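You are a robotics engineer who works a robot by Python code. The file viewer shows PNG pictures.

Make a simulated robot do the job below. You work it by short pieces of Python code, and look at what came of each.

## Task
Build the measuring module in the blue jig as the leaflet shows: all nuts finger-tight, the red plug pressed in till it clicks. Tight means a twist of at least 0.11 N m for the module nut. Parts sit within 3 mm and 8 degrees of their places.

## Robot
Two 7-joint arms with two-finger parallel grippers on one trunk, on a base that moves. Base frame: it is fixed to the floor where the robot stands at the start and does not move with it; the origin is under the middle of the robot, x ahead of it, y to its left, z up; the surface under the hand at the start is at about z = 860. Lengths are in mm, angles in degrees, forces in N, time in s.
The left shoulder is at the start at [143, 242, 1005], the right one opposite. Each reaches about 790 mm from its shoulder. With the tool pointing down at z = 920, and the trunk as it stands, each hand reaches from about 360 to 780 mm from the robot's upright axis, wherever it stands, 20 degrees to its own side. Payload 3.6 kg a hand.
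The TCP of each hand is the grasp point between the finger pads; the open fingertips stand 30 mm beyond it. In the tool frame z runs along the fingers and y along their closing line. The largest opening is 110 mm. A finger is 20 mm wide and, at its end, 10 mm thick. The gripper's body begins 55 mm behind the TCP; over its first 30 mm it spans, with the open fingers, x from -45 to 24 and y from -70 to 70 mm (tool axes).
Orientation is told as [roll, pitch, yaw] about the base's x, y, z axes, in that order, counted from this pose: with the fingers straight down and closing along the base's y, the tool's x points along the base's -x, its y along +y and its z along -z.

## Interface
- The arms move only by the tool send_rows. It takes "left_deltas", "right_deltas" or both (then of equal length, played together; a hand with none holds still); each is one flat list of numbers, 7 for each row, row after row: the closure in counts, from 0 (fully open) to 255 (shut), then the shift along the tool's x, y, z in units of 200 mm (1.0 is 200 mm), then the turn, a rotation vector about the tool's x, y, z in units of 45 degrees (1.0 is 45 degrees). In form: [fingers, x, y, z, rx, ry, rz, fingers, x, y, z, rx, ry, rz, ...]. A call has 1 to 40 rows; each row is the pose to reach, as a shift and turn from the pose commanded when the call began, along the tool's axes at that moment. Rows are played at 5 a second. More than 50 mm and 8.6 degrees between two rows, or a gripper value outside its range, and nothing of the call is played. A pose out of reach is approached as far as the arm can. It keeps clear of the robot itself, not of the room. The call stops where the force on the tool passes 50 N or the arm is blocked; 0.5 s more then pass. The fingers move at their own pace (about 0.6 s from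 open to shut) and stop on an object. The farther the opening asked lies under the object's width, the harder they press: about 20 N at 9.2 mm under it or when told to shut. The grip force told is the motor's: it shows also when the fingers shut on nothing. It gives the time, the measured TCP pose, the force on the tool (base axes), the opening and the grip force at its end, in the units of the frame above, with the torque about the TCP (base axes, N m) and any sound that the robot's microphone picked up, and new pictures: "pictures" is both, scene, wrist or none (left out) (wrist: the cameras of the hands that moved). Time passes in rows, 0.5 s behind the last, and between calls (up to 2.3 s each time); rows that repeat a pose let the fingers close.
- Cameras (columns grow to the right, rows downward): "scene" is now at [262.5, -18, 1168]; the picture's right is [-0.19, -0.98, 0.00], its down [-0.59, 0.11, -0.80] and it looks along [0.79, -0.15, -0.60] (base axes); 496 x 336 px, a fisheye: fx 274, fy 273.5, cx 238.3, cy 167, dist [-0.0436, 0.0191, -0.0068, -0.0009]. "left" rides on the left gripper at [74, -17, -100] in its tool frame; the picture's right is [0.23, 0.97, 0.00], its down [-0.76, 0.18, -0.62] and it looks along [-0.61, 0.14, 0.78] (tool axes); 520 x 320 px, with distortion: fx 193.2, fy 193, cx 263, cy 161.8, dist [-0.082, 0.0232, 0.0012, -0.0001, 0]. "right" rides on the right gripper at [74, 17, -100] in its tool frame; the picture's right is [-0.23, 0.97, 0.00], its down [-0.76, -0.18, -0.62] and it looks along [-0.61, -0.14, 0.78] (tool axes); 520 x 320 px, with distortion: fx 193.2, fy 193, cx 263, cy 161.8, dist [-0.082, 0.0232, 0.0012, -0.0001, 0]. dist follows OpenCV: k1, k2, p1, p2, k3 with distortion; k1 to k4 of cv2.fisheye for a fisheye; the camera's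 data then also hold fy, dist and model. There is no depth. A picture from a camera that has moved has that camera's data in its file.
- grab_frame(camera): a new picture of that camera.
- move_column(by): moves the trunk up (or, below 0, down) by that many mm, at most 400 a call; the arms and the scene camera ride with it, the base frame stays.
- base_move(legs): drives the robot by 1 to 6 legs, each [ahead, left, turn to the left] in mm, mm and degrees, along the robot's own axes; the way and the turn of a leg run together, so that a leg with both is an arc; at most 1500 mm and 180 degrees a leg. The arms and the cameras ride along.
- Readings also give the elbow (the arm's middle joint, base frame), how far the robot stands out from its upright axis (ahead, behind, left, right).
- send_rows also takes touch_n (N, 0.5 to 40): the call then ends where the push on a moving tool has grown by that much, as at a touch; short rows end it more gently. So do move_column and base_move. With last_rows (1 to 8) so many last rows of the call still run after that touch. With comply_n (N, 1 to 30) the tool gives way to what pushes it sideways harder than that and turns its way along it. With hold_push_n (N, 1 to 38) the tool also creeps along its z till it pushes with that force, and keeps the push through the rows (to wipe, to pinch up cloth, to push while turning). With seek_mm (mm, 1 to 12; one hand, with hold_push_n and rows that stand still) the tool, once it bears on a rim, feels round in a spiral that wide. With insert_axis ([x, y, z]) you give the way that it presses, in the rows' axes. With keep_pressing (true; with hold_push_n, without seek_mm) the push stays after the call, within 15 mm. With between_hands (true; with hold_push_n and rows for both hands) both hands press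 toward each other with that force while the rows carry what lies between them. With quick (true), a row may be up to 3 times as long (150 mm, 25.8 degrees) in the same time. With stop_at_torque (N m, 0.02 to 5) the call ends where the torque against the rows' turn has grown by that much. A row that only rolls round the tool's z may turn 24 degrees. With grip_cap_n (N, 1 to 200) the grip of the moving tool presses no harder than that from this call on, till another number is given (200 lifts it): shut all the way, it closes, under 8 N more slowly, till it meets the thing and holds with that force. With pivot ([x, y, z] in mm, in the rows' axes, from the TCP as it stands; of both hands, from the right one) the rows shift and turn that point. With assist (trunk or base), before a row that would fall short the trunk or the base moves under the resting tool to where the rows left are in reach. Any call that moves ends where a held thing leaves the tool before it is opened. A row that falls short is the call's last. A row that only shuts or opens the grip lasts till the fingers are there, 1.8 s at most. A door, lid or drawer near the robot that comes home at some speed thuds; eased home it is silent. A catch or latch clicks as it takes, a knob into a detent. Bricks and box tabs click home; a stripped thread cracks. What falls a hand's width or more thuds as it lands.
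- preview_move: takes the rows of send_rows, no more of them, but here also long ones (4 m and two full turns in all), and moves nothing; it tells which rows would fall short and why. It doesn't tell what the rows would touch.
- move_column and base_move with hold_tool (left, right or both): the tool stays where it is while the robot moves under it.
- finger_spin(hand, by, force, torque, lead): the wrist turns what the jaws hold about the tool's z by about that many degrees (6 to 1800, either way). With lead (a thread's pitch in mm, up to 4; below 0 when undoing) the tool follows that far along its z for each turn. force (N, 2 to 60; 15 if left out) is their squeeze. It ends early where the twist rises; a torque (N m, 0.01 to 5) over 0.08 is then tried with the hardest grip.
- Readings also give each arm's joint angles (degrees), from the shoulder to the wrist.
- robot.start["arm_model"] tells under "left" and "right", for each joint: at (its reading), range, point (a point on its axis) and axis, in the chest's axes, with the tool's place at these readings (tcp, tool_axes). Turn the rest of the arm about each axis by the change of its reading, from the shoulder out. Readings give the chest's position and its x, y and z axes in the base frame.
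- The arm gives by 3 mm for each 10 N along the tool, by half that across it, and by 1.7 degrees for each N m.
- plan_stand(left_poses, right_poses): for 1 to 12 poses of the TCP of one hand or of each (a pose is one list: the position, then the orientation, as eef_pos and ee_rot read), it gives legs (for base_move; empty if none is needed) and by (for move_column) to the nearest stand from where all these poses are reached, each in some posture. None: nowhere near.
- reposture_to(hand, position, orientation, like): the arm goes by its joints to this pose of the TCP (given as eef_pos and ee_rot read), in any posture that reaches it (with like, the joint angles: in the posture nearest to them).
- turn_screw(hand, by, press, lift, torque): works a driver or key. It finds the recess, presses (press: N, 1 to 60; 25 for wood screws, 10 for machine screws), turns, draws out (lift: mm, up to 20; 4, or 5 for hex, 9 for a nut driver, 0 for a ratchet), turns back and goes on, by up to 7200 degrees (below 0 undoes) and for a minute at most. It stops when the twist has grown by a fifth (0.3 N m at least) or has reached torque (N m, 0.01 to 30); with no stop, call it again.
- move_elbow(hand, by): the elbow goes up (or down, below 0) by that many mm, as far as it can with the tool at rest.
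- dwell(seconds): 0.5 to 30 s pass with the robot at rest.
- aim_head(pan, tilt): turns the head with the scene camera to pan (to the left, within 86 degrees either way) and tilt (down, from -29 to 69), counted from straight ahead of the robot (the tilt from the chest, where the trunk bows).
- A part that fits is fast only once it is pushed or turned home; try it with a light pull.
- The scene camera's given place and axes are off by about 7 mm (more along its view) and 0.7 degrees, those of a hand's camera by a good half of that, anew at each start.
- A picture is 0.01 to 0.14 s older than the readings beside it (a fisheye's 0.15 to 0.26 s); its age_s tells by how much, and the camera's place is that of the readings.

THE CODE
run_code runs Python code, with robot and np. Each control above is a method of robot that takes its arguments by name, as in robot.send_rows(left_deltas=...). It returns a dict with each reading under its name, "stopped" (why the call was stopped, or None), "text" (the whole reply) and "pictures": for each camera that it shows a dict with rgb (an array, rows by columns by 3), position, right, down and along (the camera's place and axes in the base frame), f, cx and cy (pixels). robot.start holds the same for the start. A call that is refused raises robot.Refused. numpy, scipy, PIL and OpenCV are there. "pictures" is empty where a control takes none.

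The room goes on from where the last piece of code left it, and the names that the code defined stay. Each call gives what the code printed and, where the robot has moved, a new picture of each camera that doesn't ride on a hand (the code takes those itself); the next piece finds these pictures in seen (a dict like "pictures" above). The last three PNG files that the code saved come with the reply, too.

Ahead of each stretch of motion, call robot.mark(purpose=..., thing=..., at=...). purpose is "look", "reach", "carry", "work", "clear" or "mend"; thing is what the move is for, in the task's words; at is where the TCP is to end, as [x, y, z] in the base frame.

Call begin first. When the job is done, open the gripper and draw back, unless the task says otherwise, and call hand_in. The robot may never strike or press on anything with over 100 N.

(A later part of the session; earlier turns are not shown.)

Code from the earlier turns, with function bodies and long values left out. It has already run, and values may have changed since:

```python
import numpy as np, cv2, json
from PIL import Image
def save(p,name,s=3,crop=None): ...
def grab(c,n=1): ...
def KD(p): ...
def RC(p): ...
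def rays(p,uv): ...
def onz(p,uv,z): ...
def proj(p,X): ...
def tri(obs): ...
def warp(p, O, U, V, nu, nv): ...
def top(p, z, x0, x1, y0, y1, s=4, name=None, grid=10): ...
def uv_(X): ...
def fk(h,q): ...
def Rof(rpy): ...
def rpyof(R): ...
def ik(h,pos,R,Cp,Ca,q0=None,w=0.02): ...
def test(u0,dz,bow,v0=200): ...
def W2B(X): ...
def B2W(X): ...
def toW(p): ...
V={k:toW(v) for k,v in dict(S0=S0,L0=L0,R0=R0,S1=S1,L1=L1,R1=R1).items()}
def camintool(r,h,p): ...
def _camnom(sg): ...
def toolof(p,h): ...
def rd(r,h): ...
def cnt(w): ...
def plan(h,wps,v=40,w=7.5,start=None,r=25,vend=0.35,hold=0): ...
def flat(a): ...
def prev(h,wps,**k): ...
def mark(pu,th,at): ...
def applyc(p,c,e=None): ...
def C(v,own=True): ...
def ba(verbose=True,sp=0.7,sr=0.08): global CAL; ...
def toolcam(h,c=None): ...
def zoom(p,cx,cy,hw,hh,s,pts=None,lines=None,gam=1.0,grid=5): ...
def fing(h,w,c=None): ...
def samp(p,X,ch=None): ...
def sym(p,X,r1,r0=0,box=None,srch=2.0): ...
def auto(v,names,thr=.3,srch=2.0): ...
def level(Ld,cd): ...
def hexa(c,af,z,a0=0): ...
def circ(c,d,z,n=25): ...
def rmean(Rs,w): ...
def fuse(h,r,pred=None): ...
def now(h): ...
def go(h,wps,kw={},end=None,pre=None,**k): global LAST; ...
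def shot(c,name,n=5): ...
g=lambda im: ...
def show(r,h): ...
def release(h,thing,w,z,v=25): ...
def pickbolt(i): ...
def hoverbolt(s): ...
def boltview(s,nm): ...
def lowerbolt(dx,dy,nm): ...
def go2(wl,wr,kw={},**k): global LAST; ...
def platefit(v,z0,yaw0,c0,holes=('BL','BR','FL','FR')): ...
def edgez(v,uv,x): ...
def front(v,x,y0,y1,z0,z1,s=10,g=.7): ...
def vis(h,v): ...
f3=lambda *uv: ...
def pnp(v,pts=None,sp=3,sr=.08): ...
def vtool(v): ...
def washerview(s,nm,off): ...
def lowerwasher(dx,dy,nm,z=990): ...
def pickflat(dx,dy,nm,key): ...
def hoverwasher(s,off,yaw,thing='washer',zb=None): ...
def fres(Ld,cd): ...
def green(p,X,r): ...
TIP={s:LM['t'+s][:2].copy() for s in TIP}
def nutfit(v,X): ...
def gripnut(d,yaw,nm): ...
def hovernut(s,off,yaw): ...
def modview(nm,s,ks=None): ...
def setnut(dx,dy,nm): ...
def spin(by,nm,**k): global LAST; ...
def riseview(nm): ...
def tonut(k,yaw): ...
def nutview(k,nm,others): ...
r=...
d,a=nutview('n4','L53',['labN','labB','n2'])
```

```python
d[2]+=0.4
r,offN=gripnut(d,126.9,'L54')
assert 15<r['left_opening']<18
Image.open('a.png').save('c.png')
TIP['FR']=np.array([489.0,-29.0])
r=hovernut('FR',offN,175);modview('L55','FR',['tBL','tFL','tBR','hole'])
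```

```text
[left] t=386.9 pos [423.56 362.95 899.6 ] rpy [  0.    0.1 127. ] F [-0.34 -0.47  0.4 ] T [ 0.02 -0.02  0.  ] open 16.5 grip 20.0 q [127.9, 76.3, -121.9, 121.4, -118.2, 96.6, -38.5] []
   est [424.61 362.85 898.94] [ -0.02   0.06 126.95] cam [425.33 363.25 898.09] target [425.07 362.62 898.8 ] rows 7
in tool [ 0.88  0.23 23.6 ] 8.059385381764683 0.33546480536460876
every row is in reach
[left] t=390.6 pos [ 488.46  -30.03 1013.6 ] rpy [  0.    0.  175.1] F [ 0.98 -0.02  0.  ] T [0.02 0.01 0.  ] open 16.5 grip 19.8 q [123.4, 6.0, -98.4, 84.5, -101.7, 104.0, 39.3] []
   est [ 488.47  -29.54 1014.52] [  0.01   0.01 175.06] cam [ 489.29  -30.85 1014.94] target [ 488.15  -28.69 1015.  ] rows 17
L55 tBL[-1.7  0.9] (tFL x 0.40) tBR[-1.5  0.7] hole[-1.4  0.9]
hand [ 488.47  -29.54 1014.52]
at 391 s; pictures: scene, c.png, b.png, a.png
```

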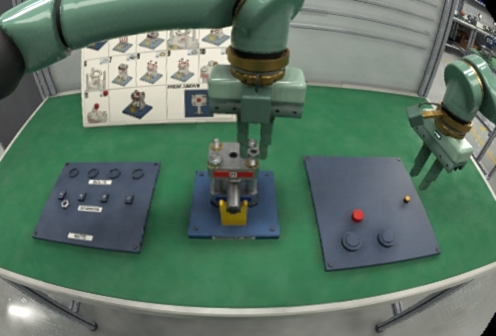

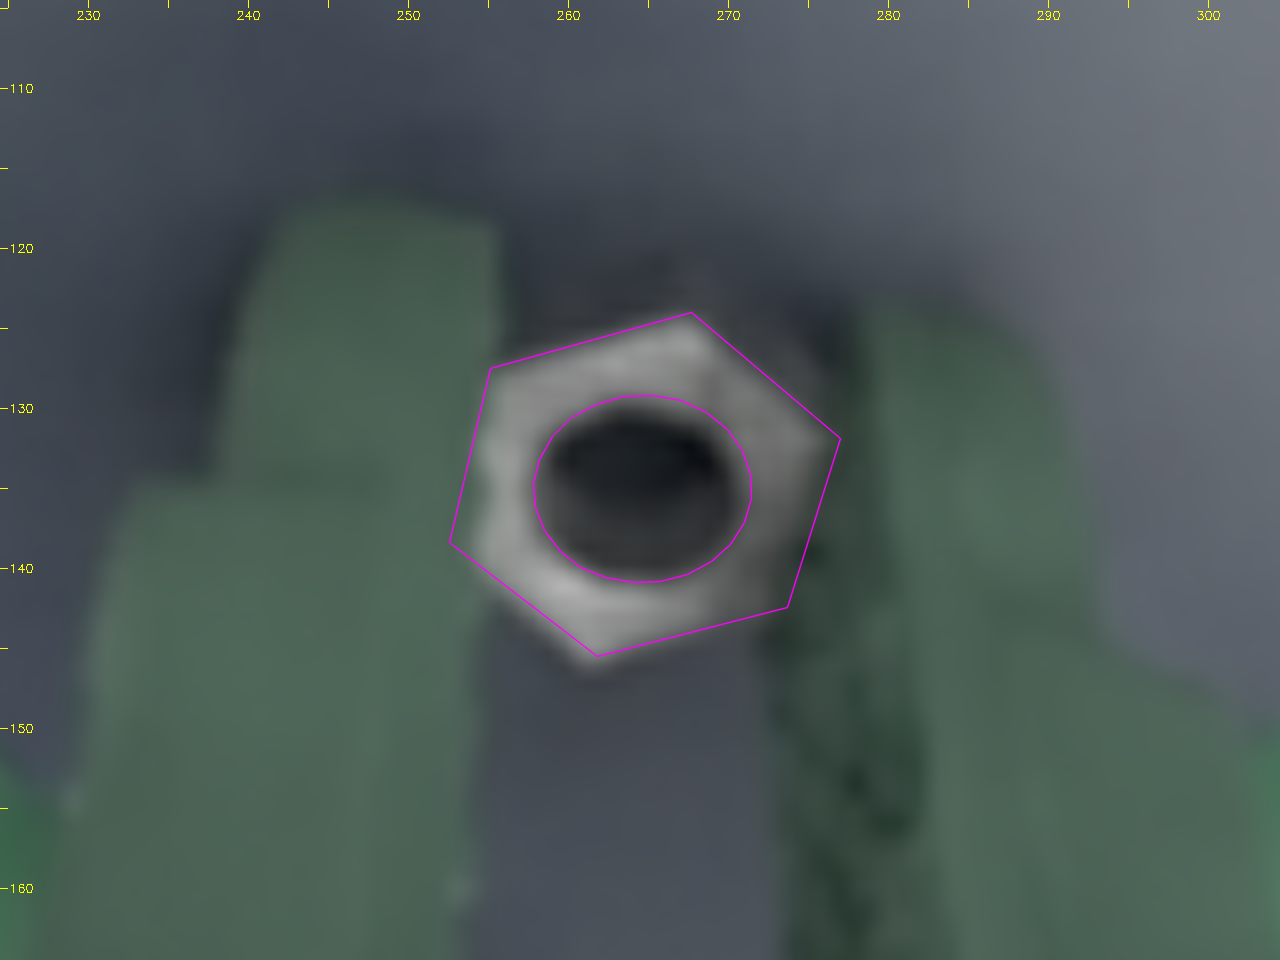

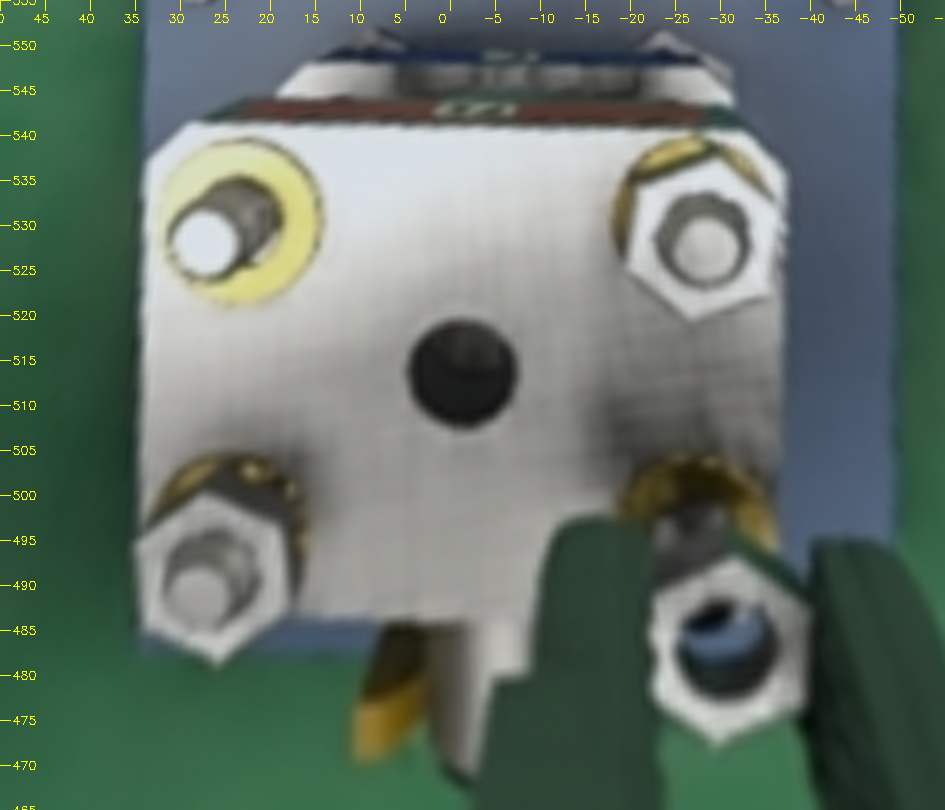

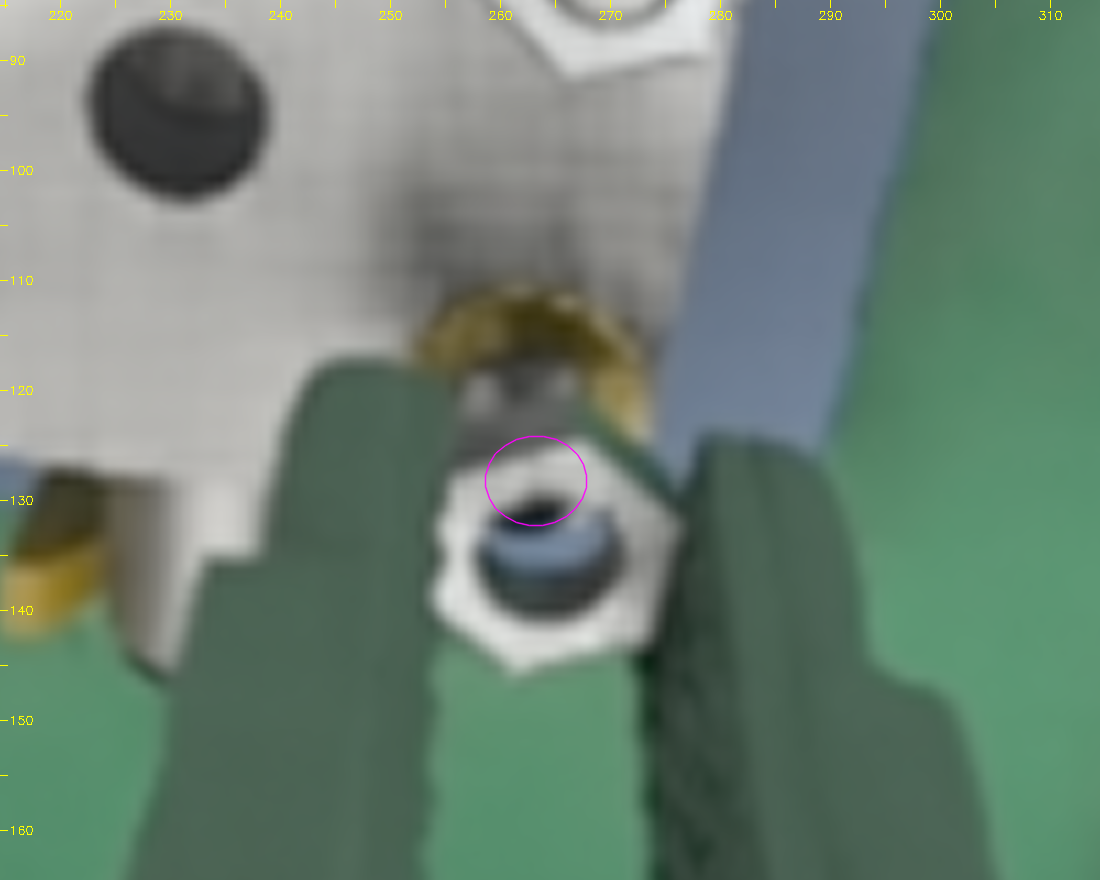

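```python
r=setnut(-1.2,1.4,'L56')
```

```text
[left] t=392.9 pos [ 488.47  -28.51 1005.7 ] rpy [  0.    0.1 175.1] F [ 1.01 -0.33 -0.9 ] T [ 0.   -0.03  0.03] open 16.5 grip 19.6 q [122.5, 6.4, -98.7, 85.7, -102.3, 103.1, 40.4] ["stopped in row 9 (left hand): the force on the tool changed by as much as was asked; the commanded pose now lies on the row's line, as far along as the tool got"]
   est [ 488.71  -28.47 1005.72] [  0.05   0.11 175.15] cam [ 489.14  -28.41 1005.77] target [ 487.27  -28.14 1001.  ] rows 12
at 393 s; pictures: scene, a.png
```

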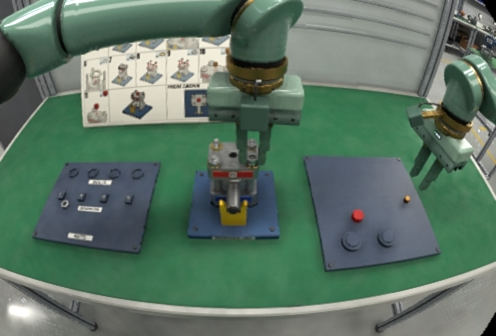

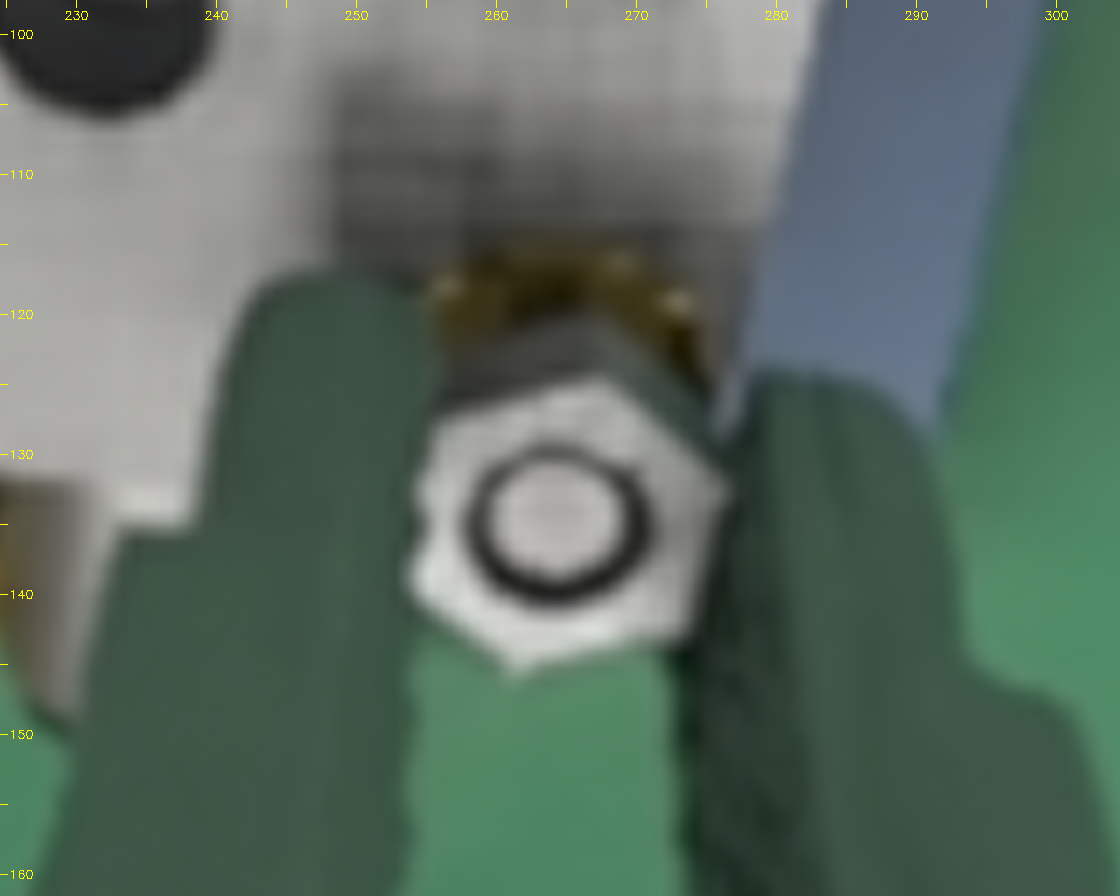

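```python
r=spin(1800,'L57',force=15,torque=0.2,lead=1.4)
if r['stopped'] is None: r=spin(540,'L58',force=15,torque=0.2,lead=1.4)
```

```text
[left] t=456.2 pos [ 488.55  -27.93 1002.7 ] rpy [  0.1   0.2 -15.5] F [-0.58  0.08  0.7 ] T [-0.   -0.02 -0.01] open 26.5 grip 0.1 q [127.7, 5.0, -106.1, 85.3, -92.5, 95.6, -149.5] ['fingers rolled: 1270.0', 'strokes: 8']
{'stopped': None, 't': 456.2, 'fingers rolled': 1270.0, 'strokes': 8}
est [ 488.99  -28.09 1002.58] [  0.08   0.22 -15.43]
[left] t=489.2 pos [ 488.29  -28.58 1002.2 ] rpy [ -0.1  -0.7 145.8] F [ 0.66 -0.26 -0.1 ] T [ 0.02 -0.03  0.  ] open 27.4 grip 0.1 q [125.7, 5.1, -103.7, 84.8, -95.8, 98.5, 11.3] ['fingers rolled: 184.0', 'strokes: 5', 'stopped: the twist at the wrist rose to the torque asked for']
{'stopped': 'the twist at the wrist rose to the torque asked for', 't': 489.2, 'fingers rolled': 184.0, 'strokes': 5}
est [ 488.24  -29.15 1002.02] [ -0.12  -0.63 145.88]
at 489 s; pictures: scene, a.png
```

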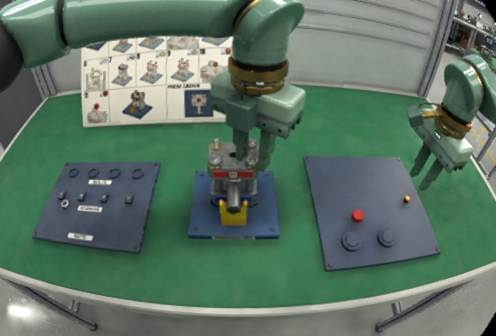

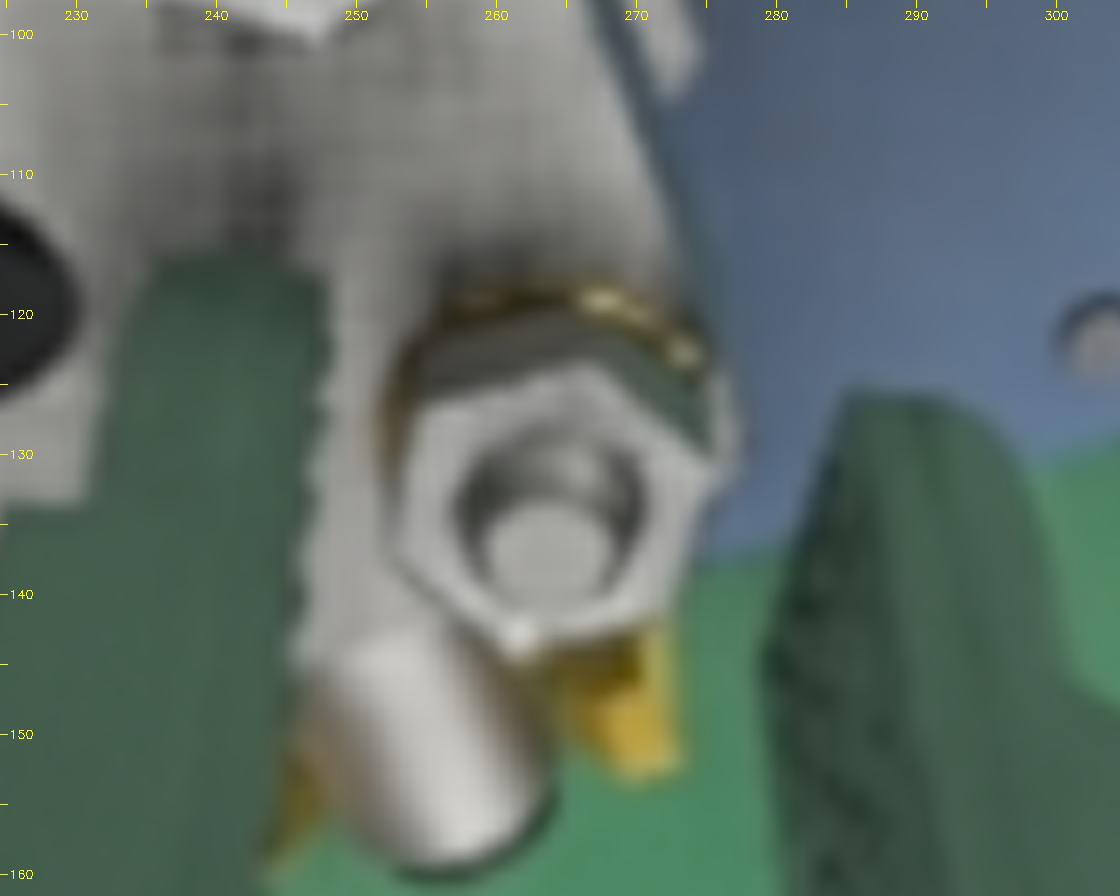

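```python
riseview('L59')
tonut('n2',213);d,a=nutview('n2','L60',['labN','labB'])
```

```text
[left] t=489.9 pos [ 488.98  -28.94 1019.9 ] rpy [ -0.1  -0.6 145.8] F [ 0.03 -0.32 -0.2 ] T [0.02 0.01 0.02] open 27.4 grip 0.1 q [127.7, 5.0, -103.0, 83.7, -94.8, 100.6, 9.5] []
   est [ 488.51  -29.16 1021.12] [ -0.11  -0.63 145.88] cam [ 488.38  -29.6  1021.04] target [ 488.24  -29.15 1022.  ] rows 1
L59 tBL[-1.3  1.1] tBR[-1.1  0. ] tFL[ 0.9 -2.8] (tFR x 0.55) hole[-1.2 -0.1]
every row is in reach
[left] t=493.2 pos [468.15 342.34 917.6 ] rpy [   0.     0.  -146.7] F [-0.21 -0.52 -0.2 ] T [-0.03 -0.02  0.  ] open 25.6 grip 0.0 q [128.8, 66.6, -121.0, 113.4, -112.3, 95.3, 48.6] []
   est [468.87 341.18 916.72] [  -0.      0.   -146.82] cam [469.66 340.6  917.  ] target [469.05 340.6  916.  ] rows 14
L60 (labN x 0.55) labB[ 1.  -0.5] n2[ 1.4 -0. ]
pnp L60 [-1.1   0.22  0.09  0.03  0.04  0.05] rms px 0.18
nut [469.25 340.77 875.3 ] corner -25.743606728986478 0.07333671301603317 hand [467.75 341.4  916.82] [  -0.05   -0.02 -146.77] delta [  1.5   -0.63 -41.52]
at 493 s; pictures: scene, b.png, c.png, a.png
```

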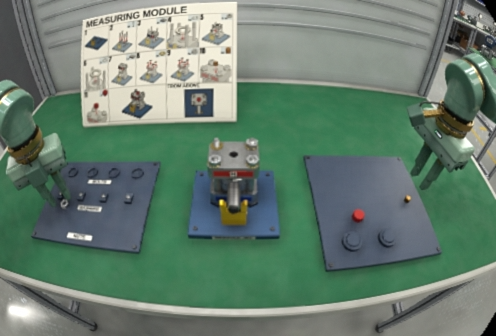

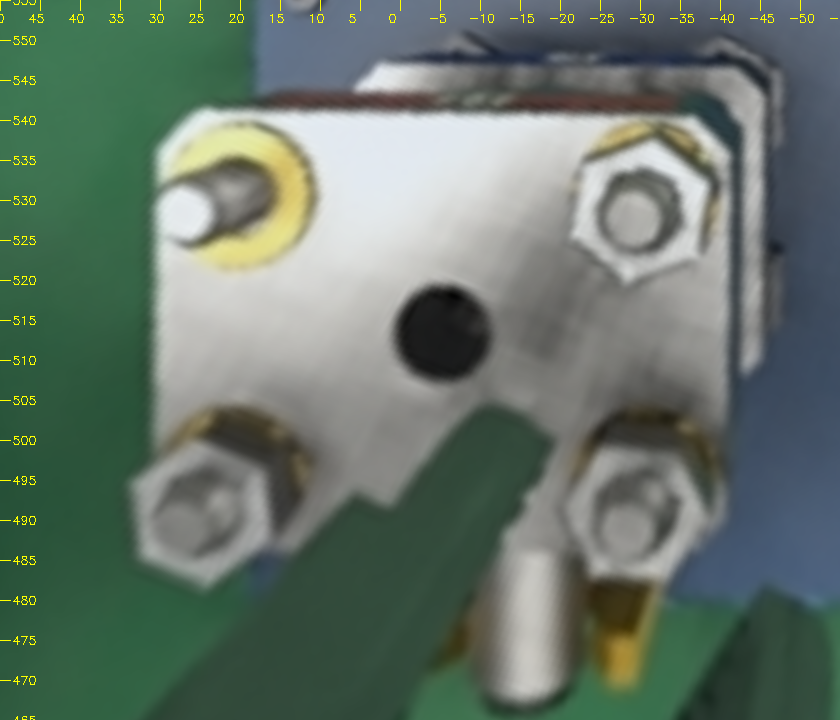

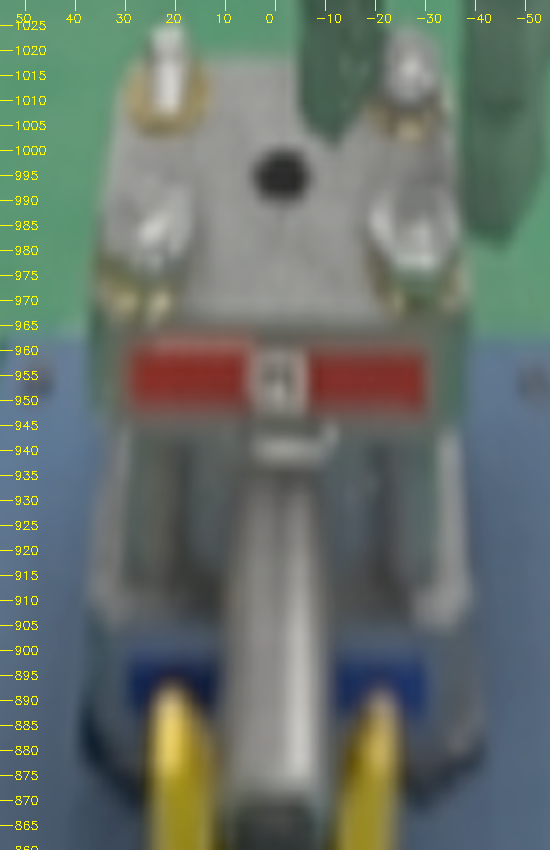

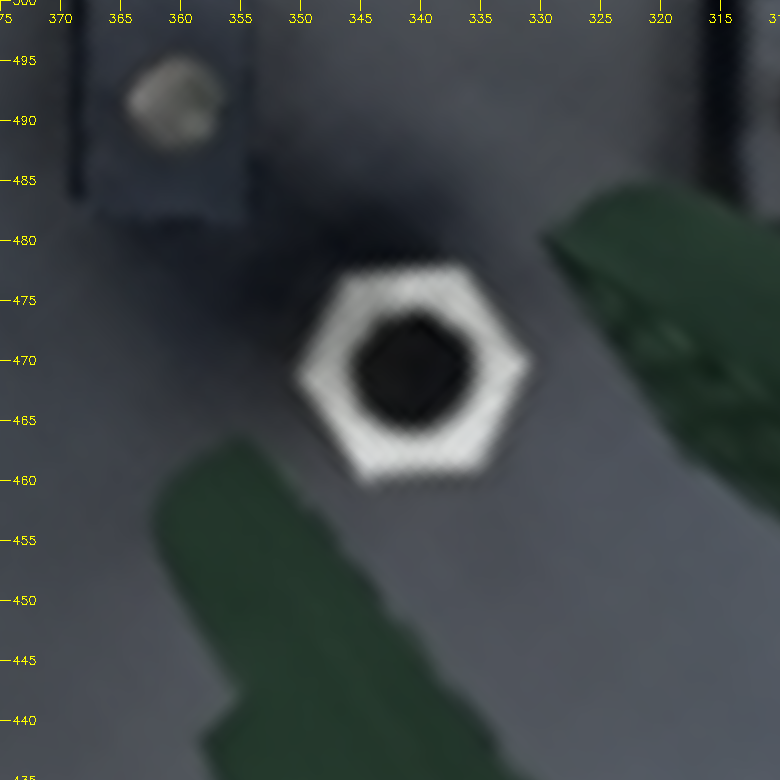

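```python
d[2]+=0.4
r,offN=gripnut(d,214,'L61')
assert 15<r['left_opening']<18
Image.open('a.png').save('c.png')
TIP['BL']=np.array([528.4,26.9])
r=hovernut('BL',offN,190);modview('L62','BL',['tFR','tFL','tBR','hole'])
```

```text
[left] t=494.9 pos [468.53 341.19 899.2 ] rpy [  -0.1   -0.2 -145.7] F [-0.42 -0.29  0.7 ] T [-0.02  0.    0.  ] open 16.3 grip 20.3 q [125.8, 66.1, -121.0, 113.1, -113.0, 92.6, 51.2] []
   est [469.52 340.64 899.15] [  -0.05   -0.08 -145.82] cam [469.12 339.91 898.95] target [470.37 340.55 899.2 ] rows 7
in tool [ 1.07  0.19 23.6 ] -24.321223840259737 0.10302618891000748
every row is in reach
[left] t=498.3 pos [ 525.54   26.45 1014.3 ] rpy [   0.2   -0.1 -170.1] F [-0.21 -0.52  0.3 ] T [-0.   -0.02 -0.01] open 16.4 grip 19.6 q [125.3, 13.0, -103.4, 83.8, -98.9, 102.2, 45.7] []
   est [ 526.56   26.5  1015.15] [   0.12   -0.06 -170.04] cam [ 526.47   25.54 1017.07] target [ 527.31   26.91 1015.  ] rows 15
L62 (tFR x 1.65) (tFL x 0.25) (tBR x 0.37) (hole x 0.45)
hand [ 526.56   26.5  1015.15]
at 498 s; pictures: scene, c.png, b.png, a.png
```

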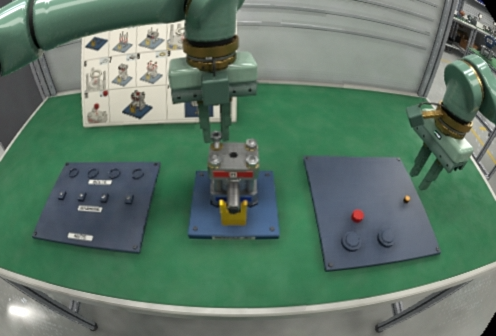

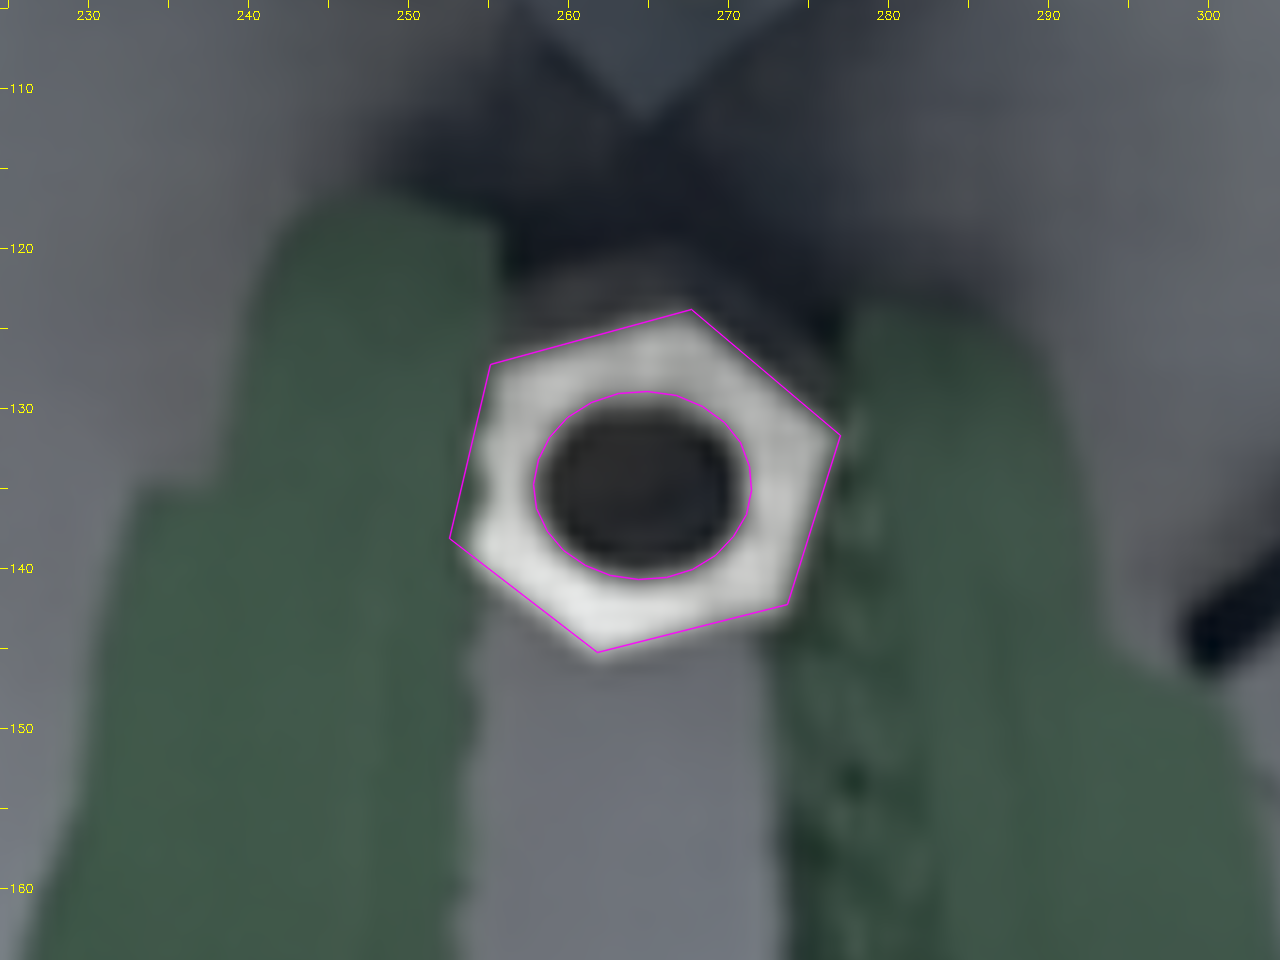

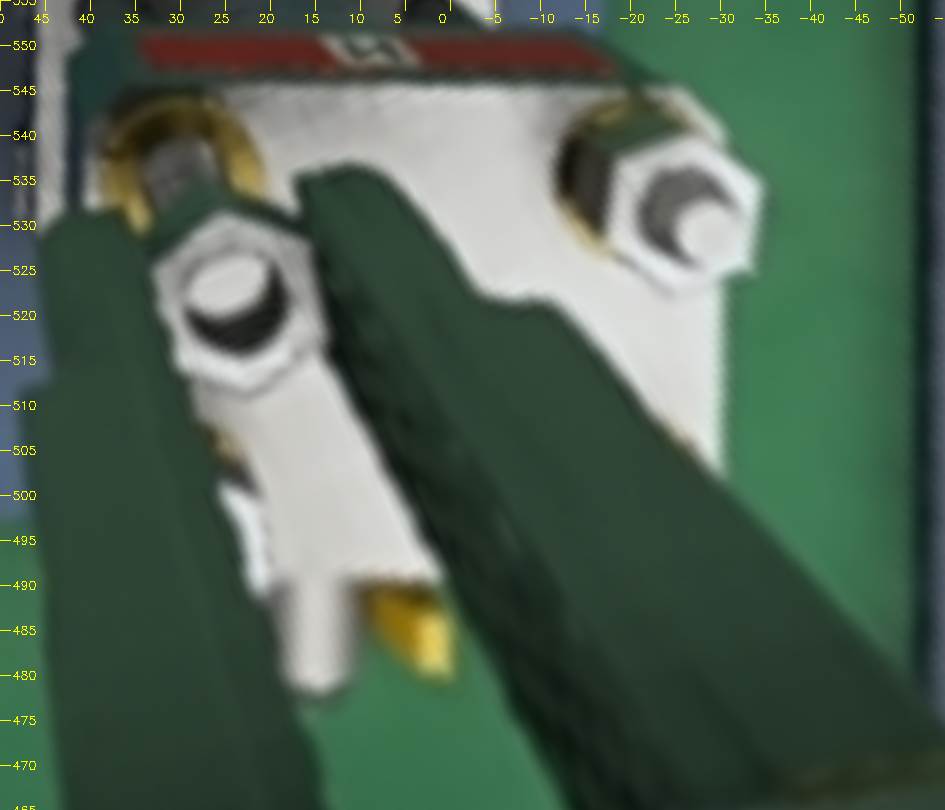

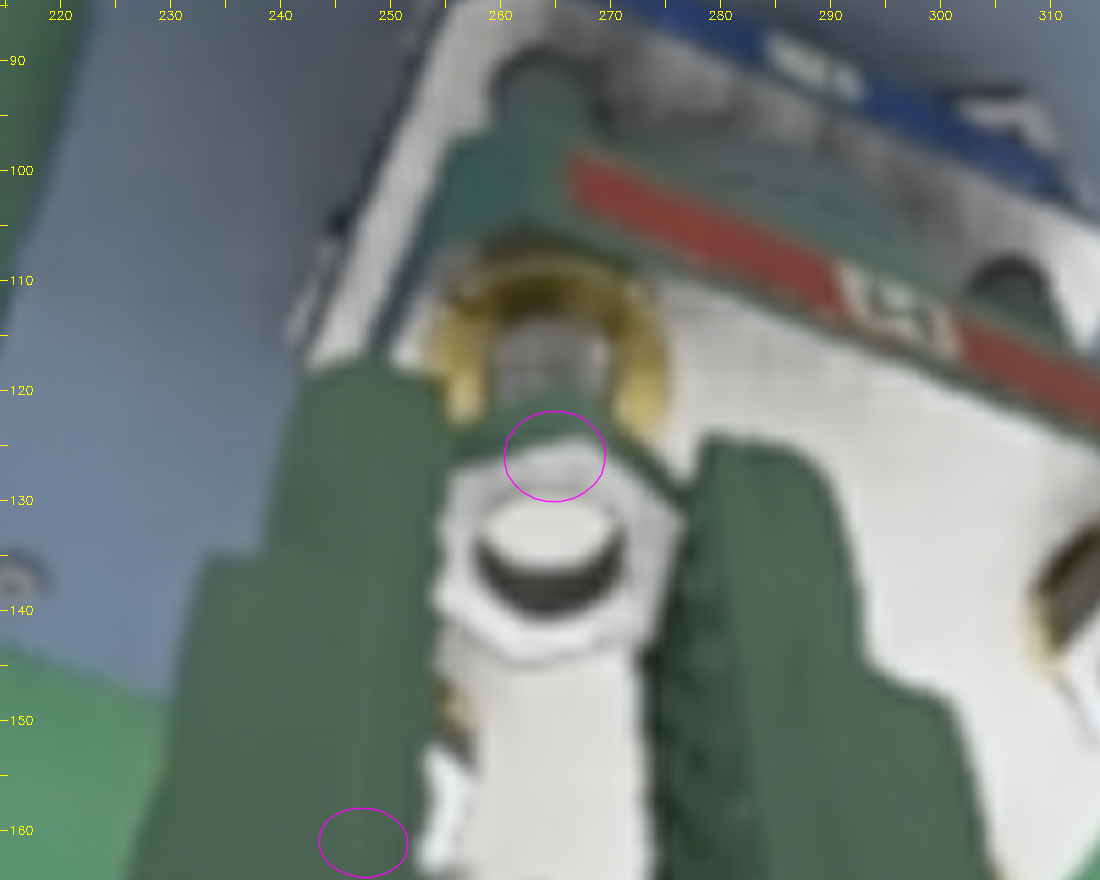

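```python
import inspect
r=setnut(1.5,0.6,'L63')
```

```text
[left] t=500.9 pos [ 528.55   27.29 1006.3 ] rpy [   0.1   -0.2 -170.1] F [-1.04 -0.11  2.2 ] T [-0.01  0.02  0.  ] open 16.4 grip 19.8 q [124.2, 13.0, -103.8, 83.7, -99.4, 101.2, 46.0] ["stopped in row 10 (left hand): the force on the tool changed by as much as was asked; the commanded pose now lies on the row's line, as far along as the tool got"]
   est [ 528.29   26.85 1006.18] [   0.14   -0.16 -170.06] cam [ 527.81   26.05 1005.96] target [ 528.06   27.1  1001.  ] rows 12
at 501 s; pictures: scene, a.png
```

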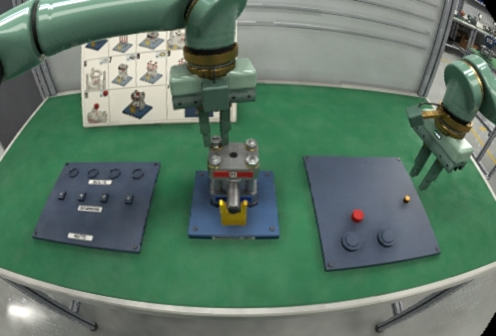

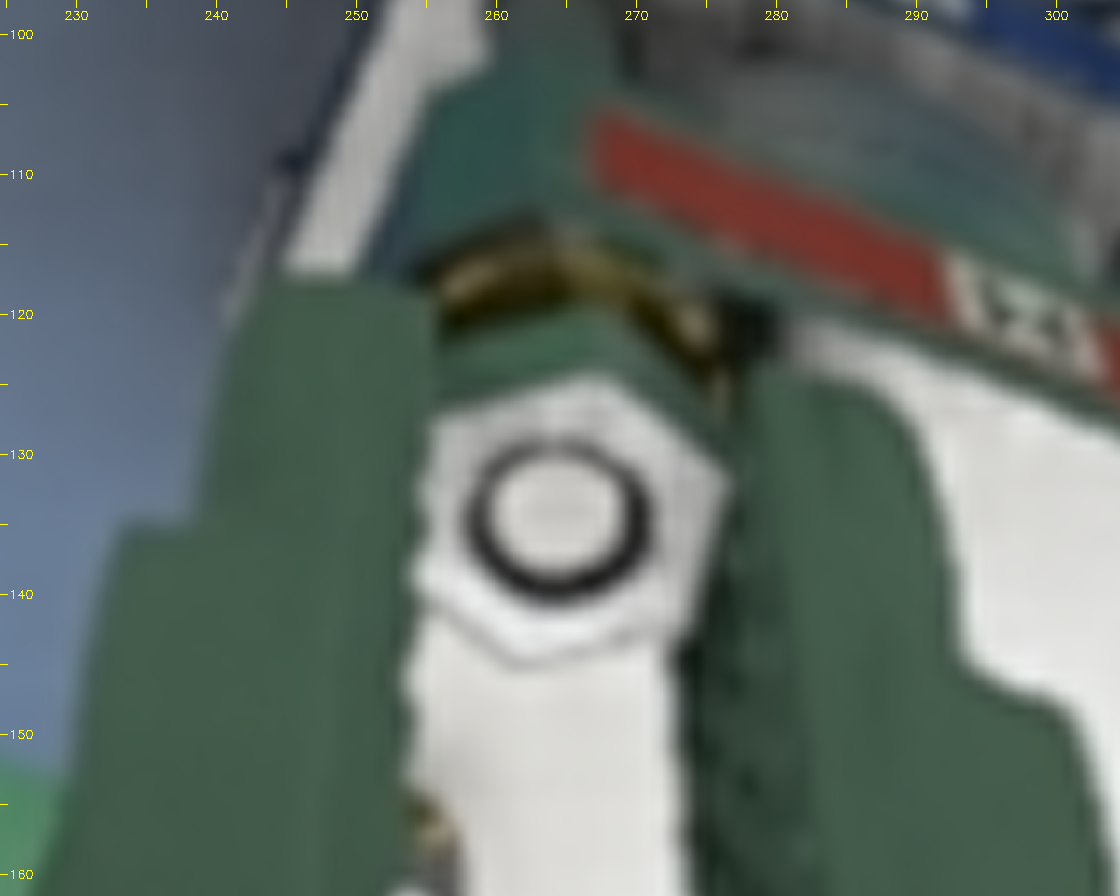

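```python
r=spin(1800,'L64',force=15,torque=0.2,lead=1.4)
if r['stopped'] is None:
    r=spin(540,'L65',force=15,torque=0.2,lead=1.4)
print(r['text'])
```

```text
[left] t=564.4 pos [ 529.46   27.46 1001.6 ] rpy [-0.2  0.1  0.1] F [-0.09 -0.04  0.1 ] T [0.01 0.   0.  ] open 26.3 grip 0.1 q [126.8, 12.2, -108.1, 83.8, -94.2, 96.8, -143.0] ['fingers rolled: 1270.0', 'strokes: 8']
{'stopped': None, 't': 564.4, 'fingers rolled': 1270.0, 'strokes': 8}
est [ 529.24   27.66 1001.9 ] [-0.19  0.15  0.13]
[left] t=591.2 pos [ 529.36   27.96 1001.8 ] rpy [ 0.   0.1 59. ] F [ 0.   0.  -0.5] T [-0.01  0.03  0.  ] open 27.4 grip 0.1 q [125.9, 12.5, -106.9, 83.9, -95.9, 98.1, -84.3] ['fingers rolled: 141.0', 'strokes: 4', 'stopped: the twist at the wrist rose to the torque asked for']
{'stopped': 'the twist at the wrist rose to the torque asked for', 't': 591.2, 'fingers rolled': 141.0, 'strokes': 4}
est [ 528.91   27.65 1001.93] [ 0.03  0.16 59.01]
t: 591.2
left_eef_pos: [725.2, -63.1, 1001.8]
left_ee_rot: [0.0, 0.1, 36.0]
left_wrist_force: [0.0, 0.0, -0.5]
left_mean force: [0.2, -0.28, -0.07]
left_torque: [0.0, 0.03, 0.0]
left_opening: 27.4
left_grasp_force: 0.1
left_joint angles: [125.9, 12.5, -106.9, 83.9, -95.9, 98.1, -84.3]
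left_elbow: [694.2, 227.5, 1222.1]
right_eef_pos: [533.5, -392.2, 958.6]
right_ee_rot: [0.0, 0.2, -102.9]
right_wrist_force: [0.0, 0.0, -0.2]
right_mean force: [-0.01, -0.06, -0.01]
right_torque: [0.0, 0.0, 0.02]
right_opening: 24.1
right_grasp_force: 0.0
right_joint angles: [117.0, 66.4, -99.9, 107.8, -119.5, 110.9, -95.7]
right_elbow: [248.5, -450.0, 1141.5]
trunk travel left (down, up): [-226.0, 538.0]
robot x, y, heading: [227.0, 117.8, -23.4]
stands out: [589.0, 320.0, 351.0, 585.0]
chest position: [302.4, 87.5, 1114.0]
chest axes: [[0.8941, -0.3885, -0.2228], [0.3986, 0.9171, 0.0002], [0.2043, -0.089, 0.9749]]
head pan, tilt: [0.0, 45.9]
fingers rolled: 141.0
strokes: 4
stopped: the twist at the wrist rose to the torque asked for
at 591 s; pictures: scene, a.png
```

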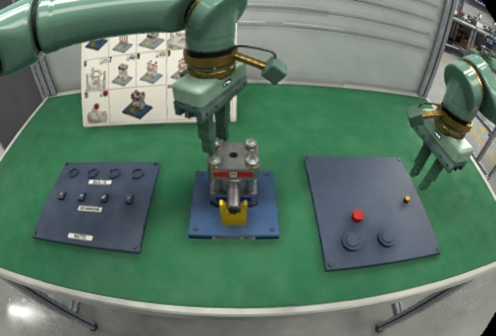

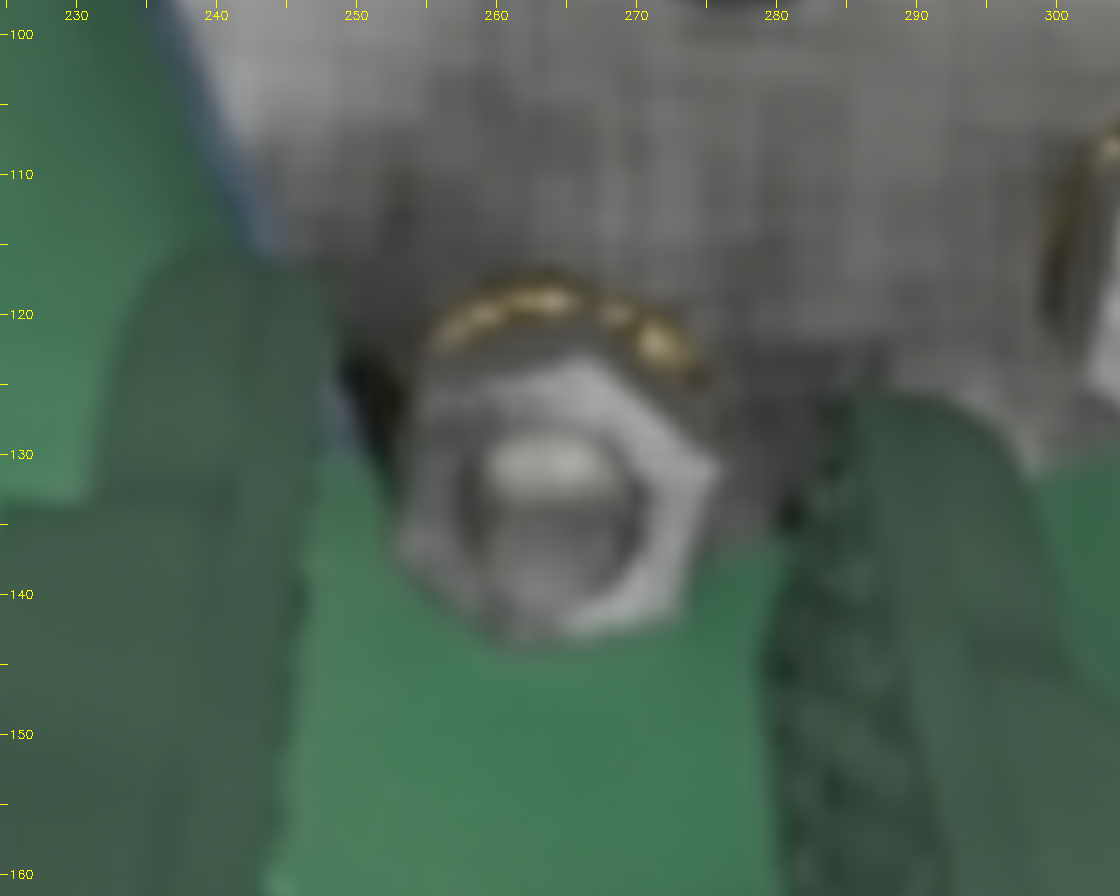

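```python
riseview('L66')
```

```text
[left] t=592.1 pos [ 528.37   27.21 1022.8 ] rpy [ 0.1  0.2 58.9] F [-1.27 -0.32  0.1 ] T [ 0.02 -0.    0.01] open 27.4 grip 0.0 q [127.9, 12.1, -106.4, 82.4, -94.9, 100.4, -86.3] []
   est [ 528.75   27.41 1022.23] [ 0.06  0.18 58.97] cam [ 529.03   27.13 1021.8 ] target [ 528.91   27.65 1022.  ] rows 2
L66 tBL[-0.9  0.9] tBR[-1.   0.4] tFL[-1.1 -1.8] tFR[-0.6  0.3] hole[-0.3  3.1]
at 592 s; pictures: scene, b.png, c.png
```

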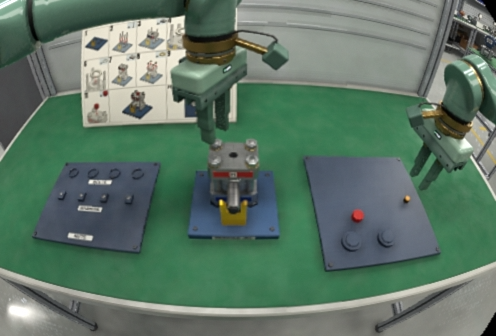

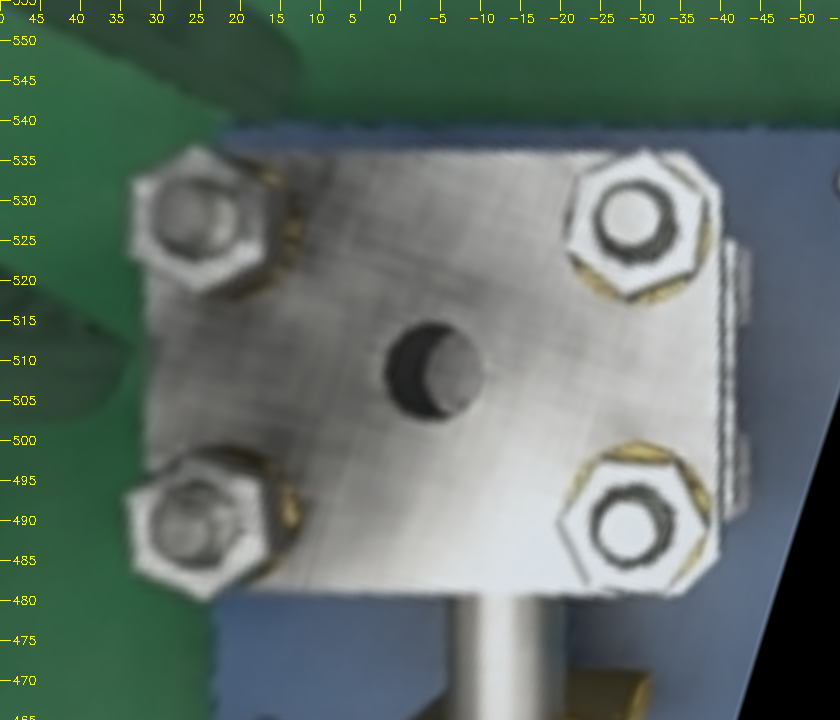

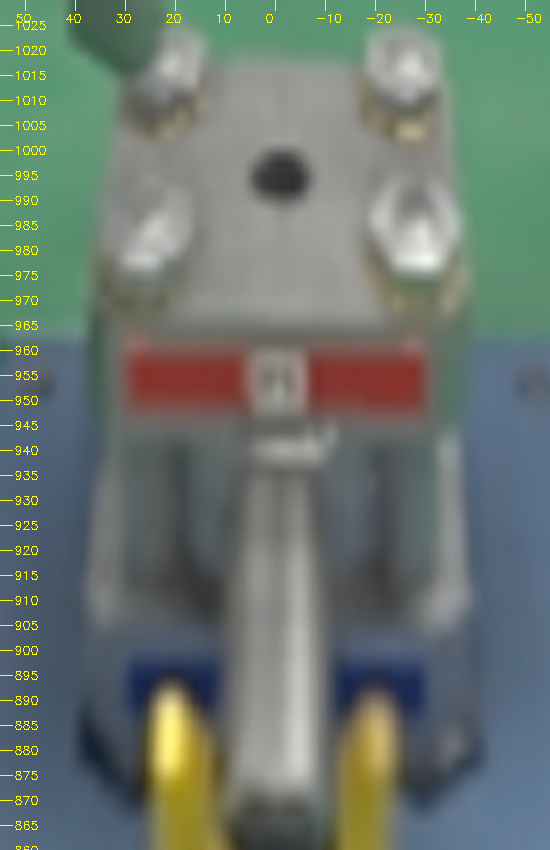

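```python
p=shot('right','R32',8);save(p,'a.png',2)
print(proj(C('R32'),np.array([[479.5,-350,878],[445,-219,884]])))
print(list(V.keys()))
```

```text
[[257.88 107.82]
 [189.55 -83.81]]
['S0', 'L0', 'R0', 'S1', 'L1', 'R1', 'S2', 'L2', 'R2', 'L3', 'S3', 'L4', 'S4', 'L5', 'L6', 'L7', 'L8', 'L9', 'L10', 'L11', 'L12', 'L13', 'L14', 'L15', 'R3', 'L16', 'S5', 'R4', 'R5', 'L17', 'R6', 'R7', 'S6', 'R8', 'S7', 'L18', 'R9', 'S8', 'R10', 'S9', 'R11', 'R12', 'S10', 'R13', 'R14', 'R15', 'S11', 'R16', 'R17', 'R18', 'S12', 'R19', 'S13', 'R20', 'S14', 'R21', 'R22', 'R23', 'R24', 'R25', 'R26', 'R27', 'R28', 'S15', 'R29', 'S16', 'R30', 'L19', 'R31', 'S17', 'L20', 'L21', 'L22', 'L23', 'L24', 'L25', 'L26', 'L27', 'L28', 'L29', 'L30', 'L31', 'L32', 'L33', 'L34', 'L35', 'L36', 'L37', 'L38', 'L39', 'L40', 'L41', 'L42', 'L43', 'L44', 'L45', 'SL45', 'L46', 'L47', 'L48', 'L49', 'L50', 'L51', 'L52', 'SL52', 'L53', 'L54', 'L55', 'L56', 'L57', 'L58', 'L59', 'SL59', 'L60', 'L61', 'L62', 'L63', 'L64', 'L65', 'L66', 'SL66', 'R32']
at 592 s; pictures: a.png
```

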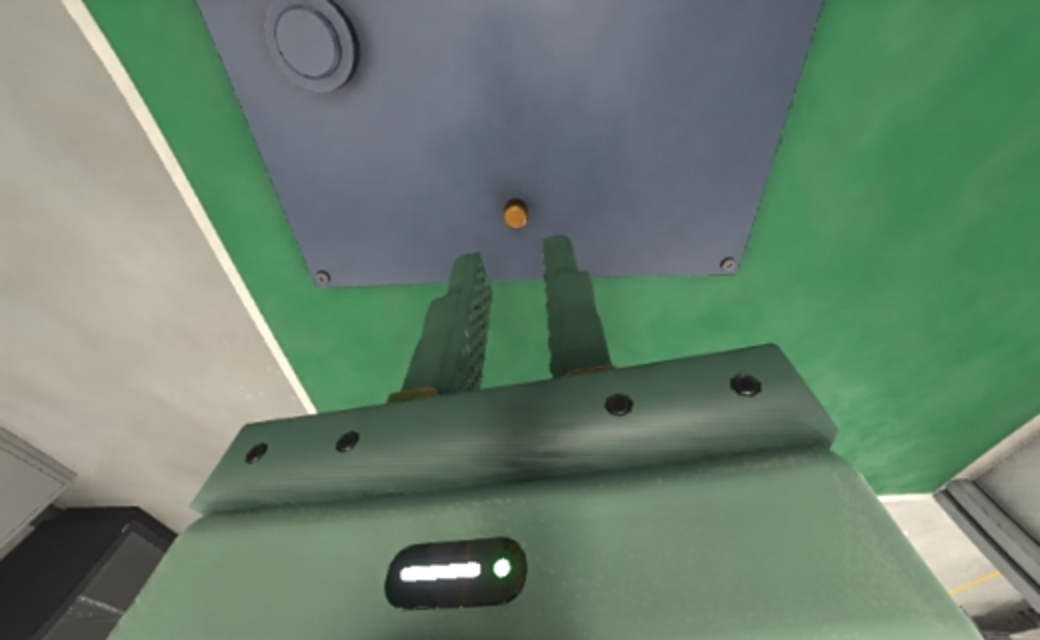

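```python
p=C('R32');s=C('SL66')
A=zoom(p,258,107,16,16,18,gam=.8)
uv=proj(s,np.array([[479.5,-350,875],[445,-219,878]]));print(uv)
B=zoom(s,uv[0][0],uv[0][1],16,16,18,gam=.8);D=zoom(s,uv[1][0],uv[1][1],16,16,18,gam=.8)
Image.fromarray(np.hstack([A,B,D])).save('a.png')
# which views show the plug and pin best
for v in V:
    q=C(v)
    for nm,X in (('plug',[445,-219,878]),('pin',[479.5,-350,875])):
        d=np.array(X)-q['position']
        if d@q['along']>0.4*np.linalg.norm(d):
            u=proj(q,np.array([X]))[0];H,W=q['f32'].shape[:2]
            if 5<u[0]<W-5 and 5<u[1]<H-5 and np.linalg.norm(d)<330: print(v,nm,u.round(0),round(np.linalg.norm(d)),'elev',round(np.degrees(np.arcsin(-d[2]/np.linalg.norm(d)))))
import glob;print(glob.glob('*.png'))
```

```text
[[406.21 198.82]
 [356.63 216.29]]
R5 pin [80. 55.] 237 elev 48
R6 pin [44. 63.] 211 elev 42
R8 plug [ 11. 111.] 286 elev 33
R10 plug [293. 149.] 195 elev 54
R10 pin [279. 224.] 294 elev 33
R11 plug [298. 168.] 175 elev 49
R11 pin [282. 242.] 283 elev 28
R16 plug [204. 120.] 195 elev 59
R16 pin [269. 200.] 265 elev 40
R17 plug [198. 135.] 176 elev 55
R17 pin [269. 216.] 252 elev 35
R19 plug [461. 124.] 303 elev 38
R21 plug [304.  47.] 160 elev 78
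R21 pin [346. 171.] 231 elev 44
R22 plug [310.  50.] 135 elev 75
R22 pin [353. 186.] 213 elev 39
R26 plug [60. 31.] 228 elev 48
R26 pin [186. 152.] 228 elev 49
R27 plug [ 6. 37.] 203 elev 41
R27 pin [174. 176.] 204 elev 41
R31 pin [258. 107.] 207 elev 67
L57 plug [93. 65.] 302 elev 50
L58 plug [430.  71.] 304 elev 49
L59 plug [420.  67.] 319 elev 51
R32 pin [258. 107.] 207 elev 67
['a.png', 'c.png', 'scene.png', 'left.png', 'b.png', 'right.png']
at 592 s; pictures: a.png
```

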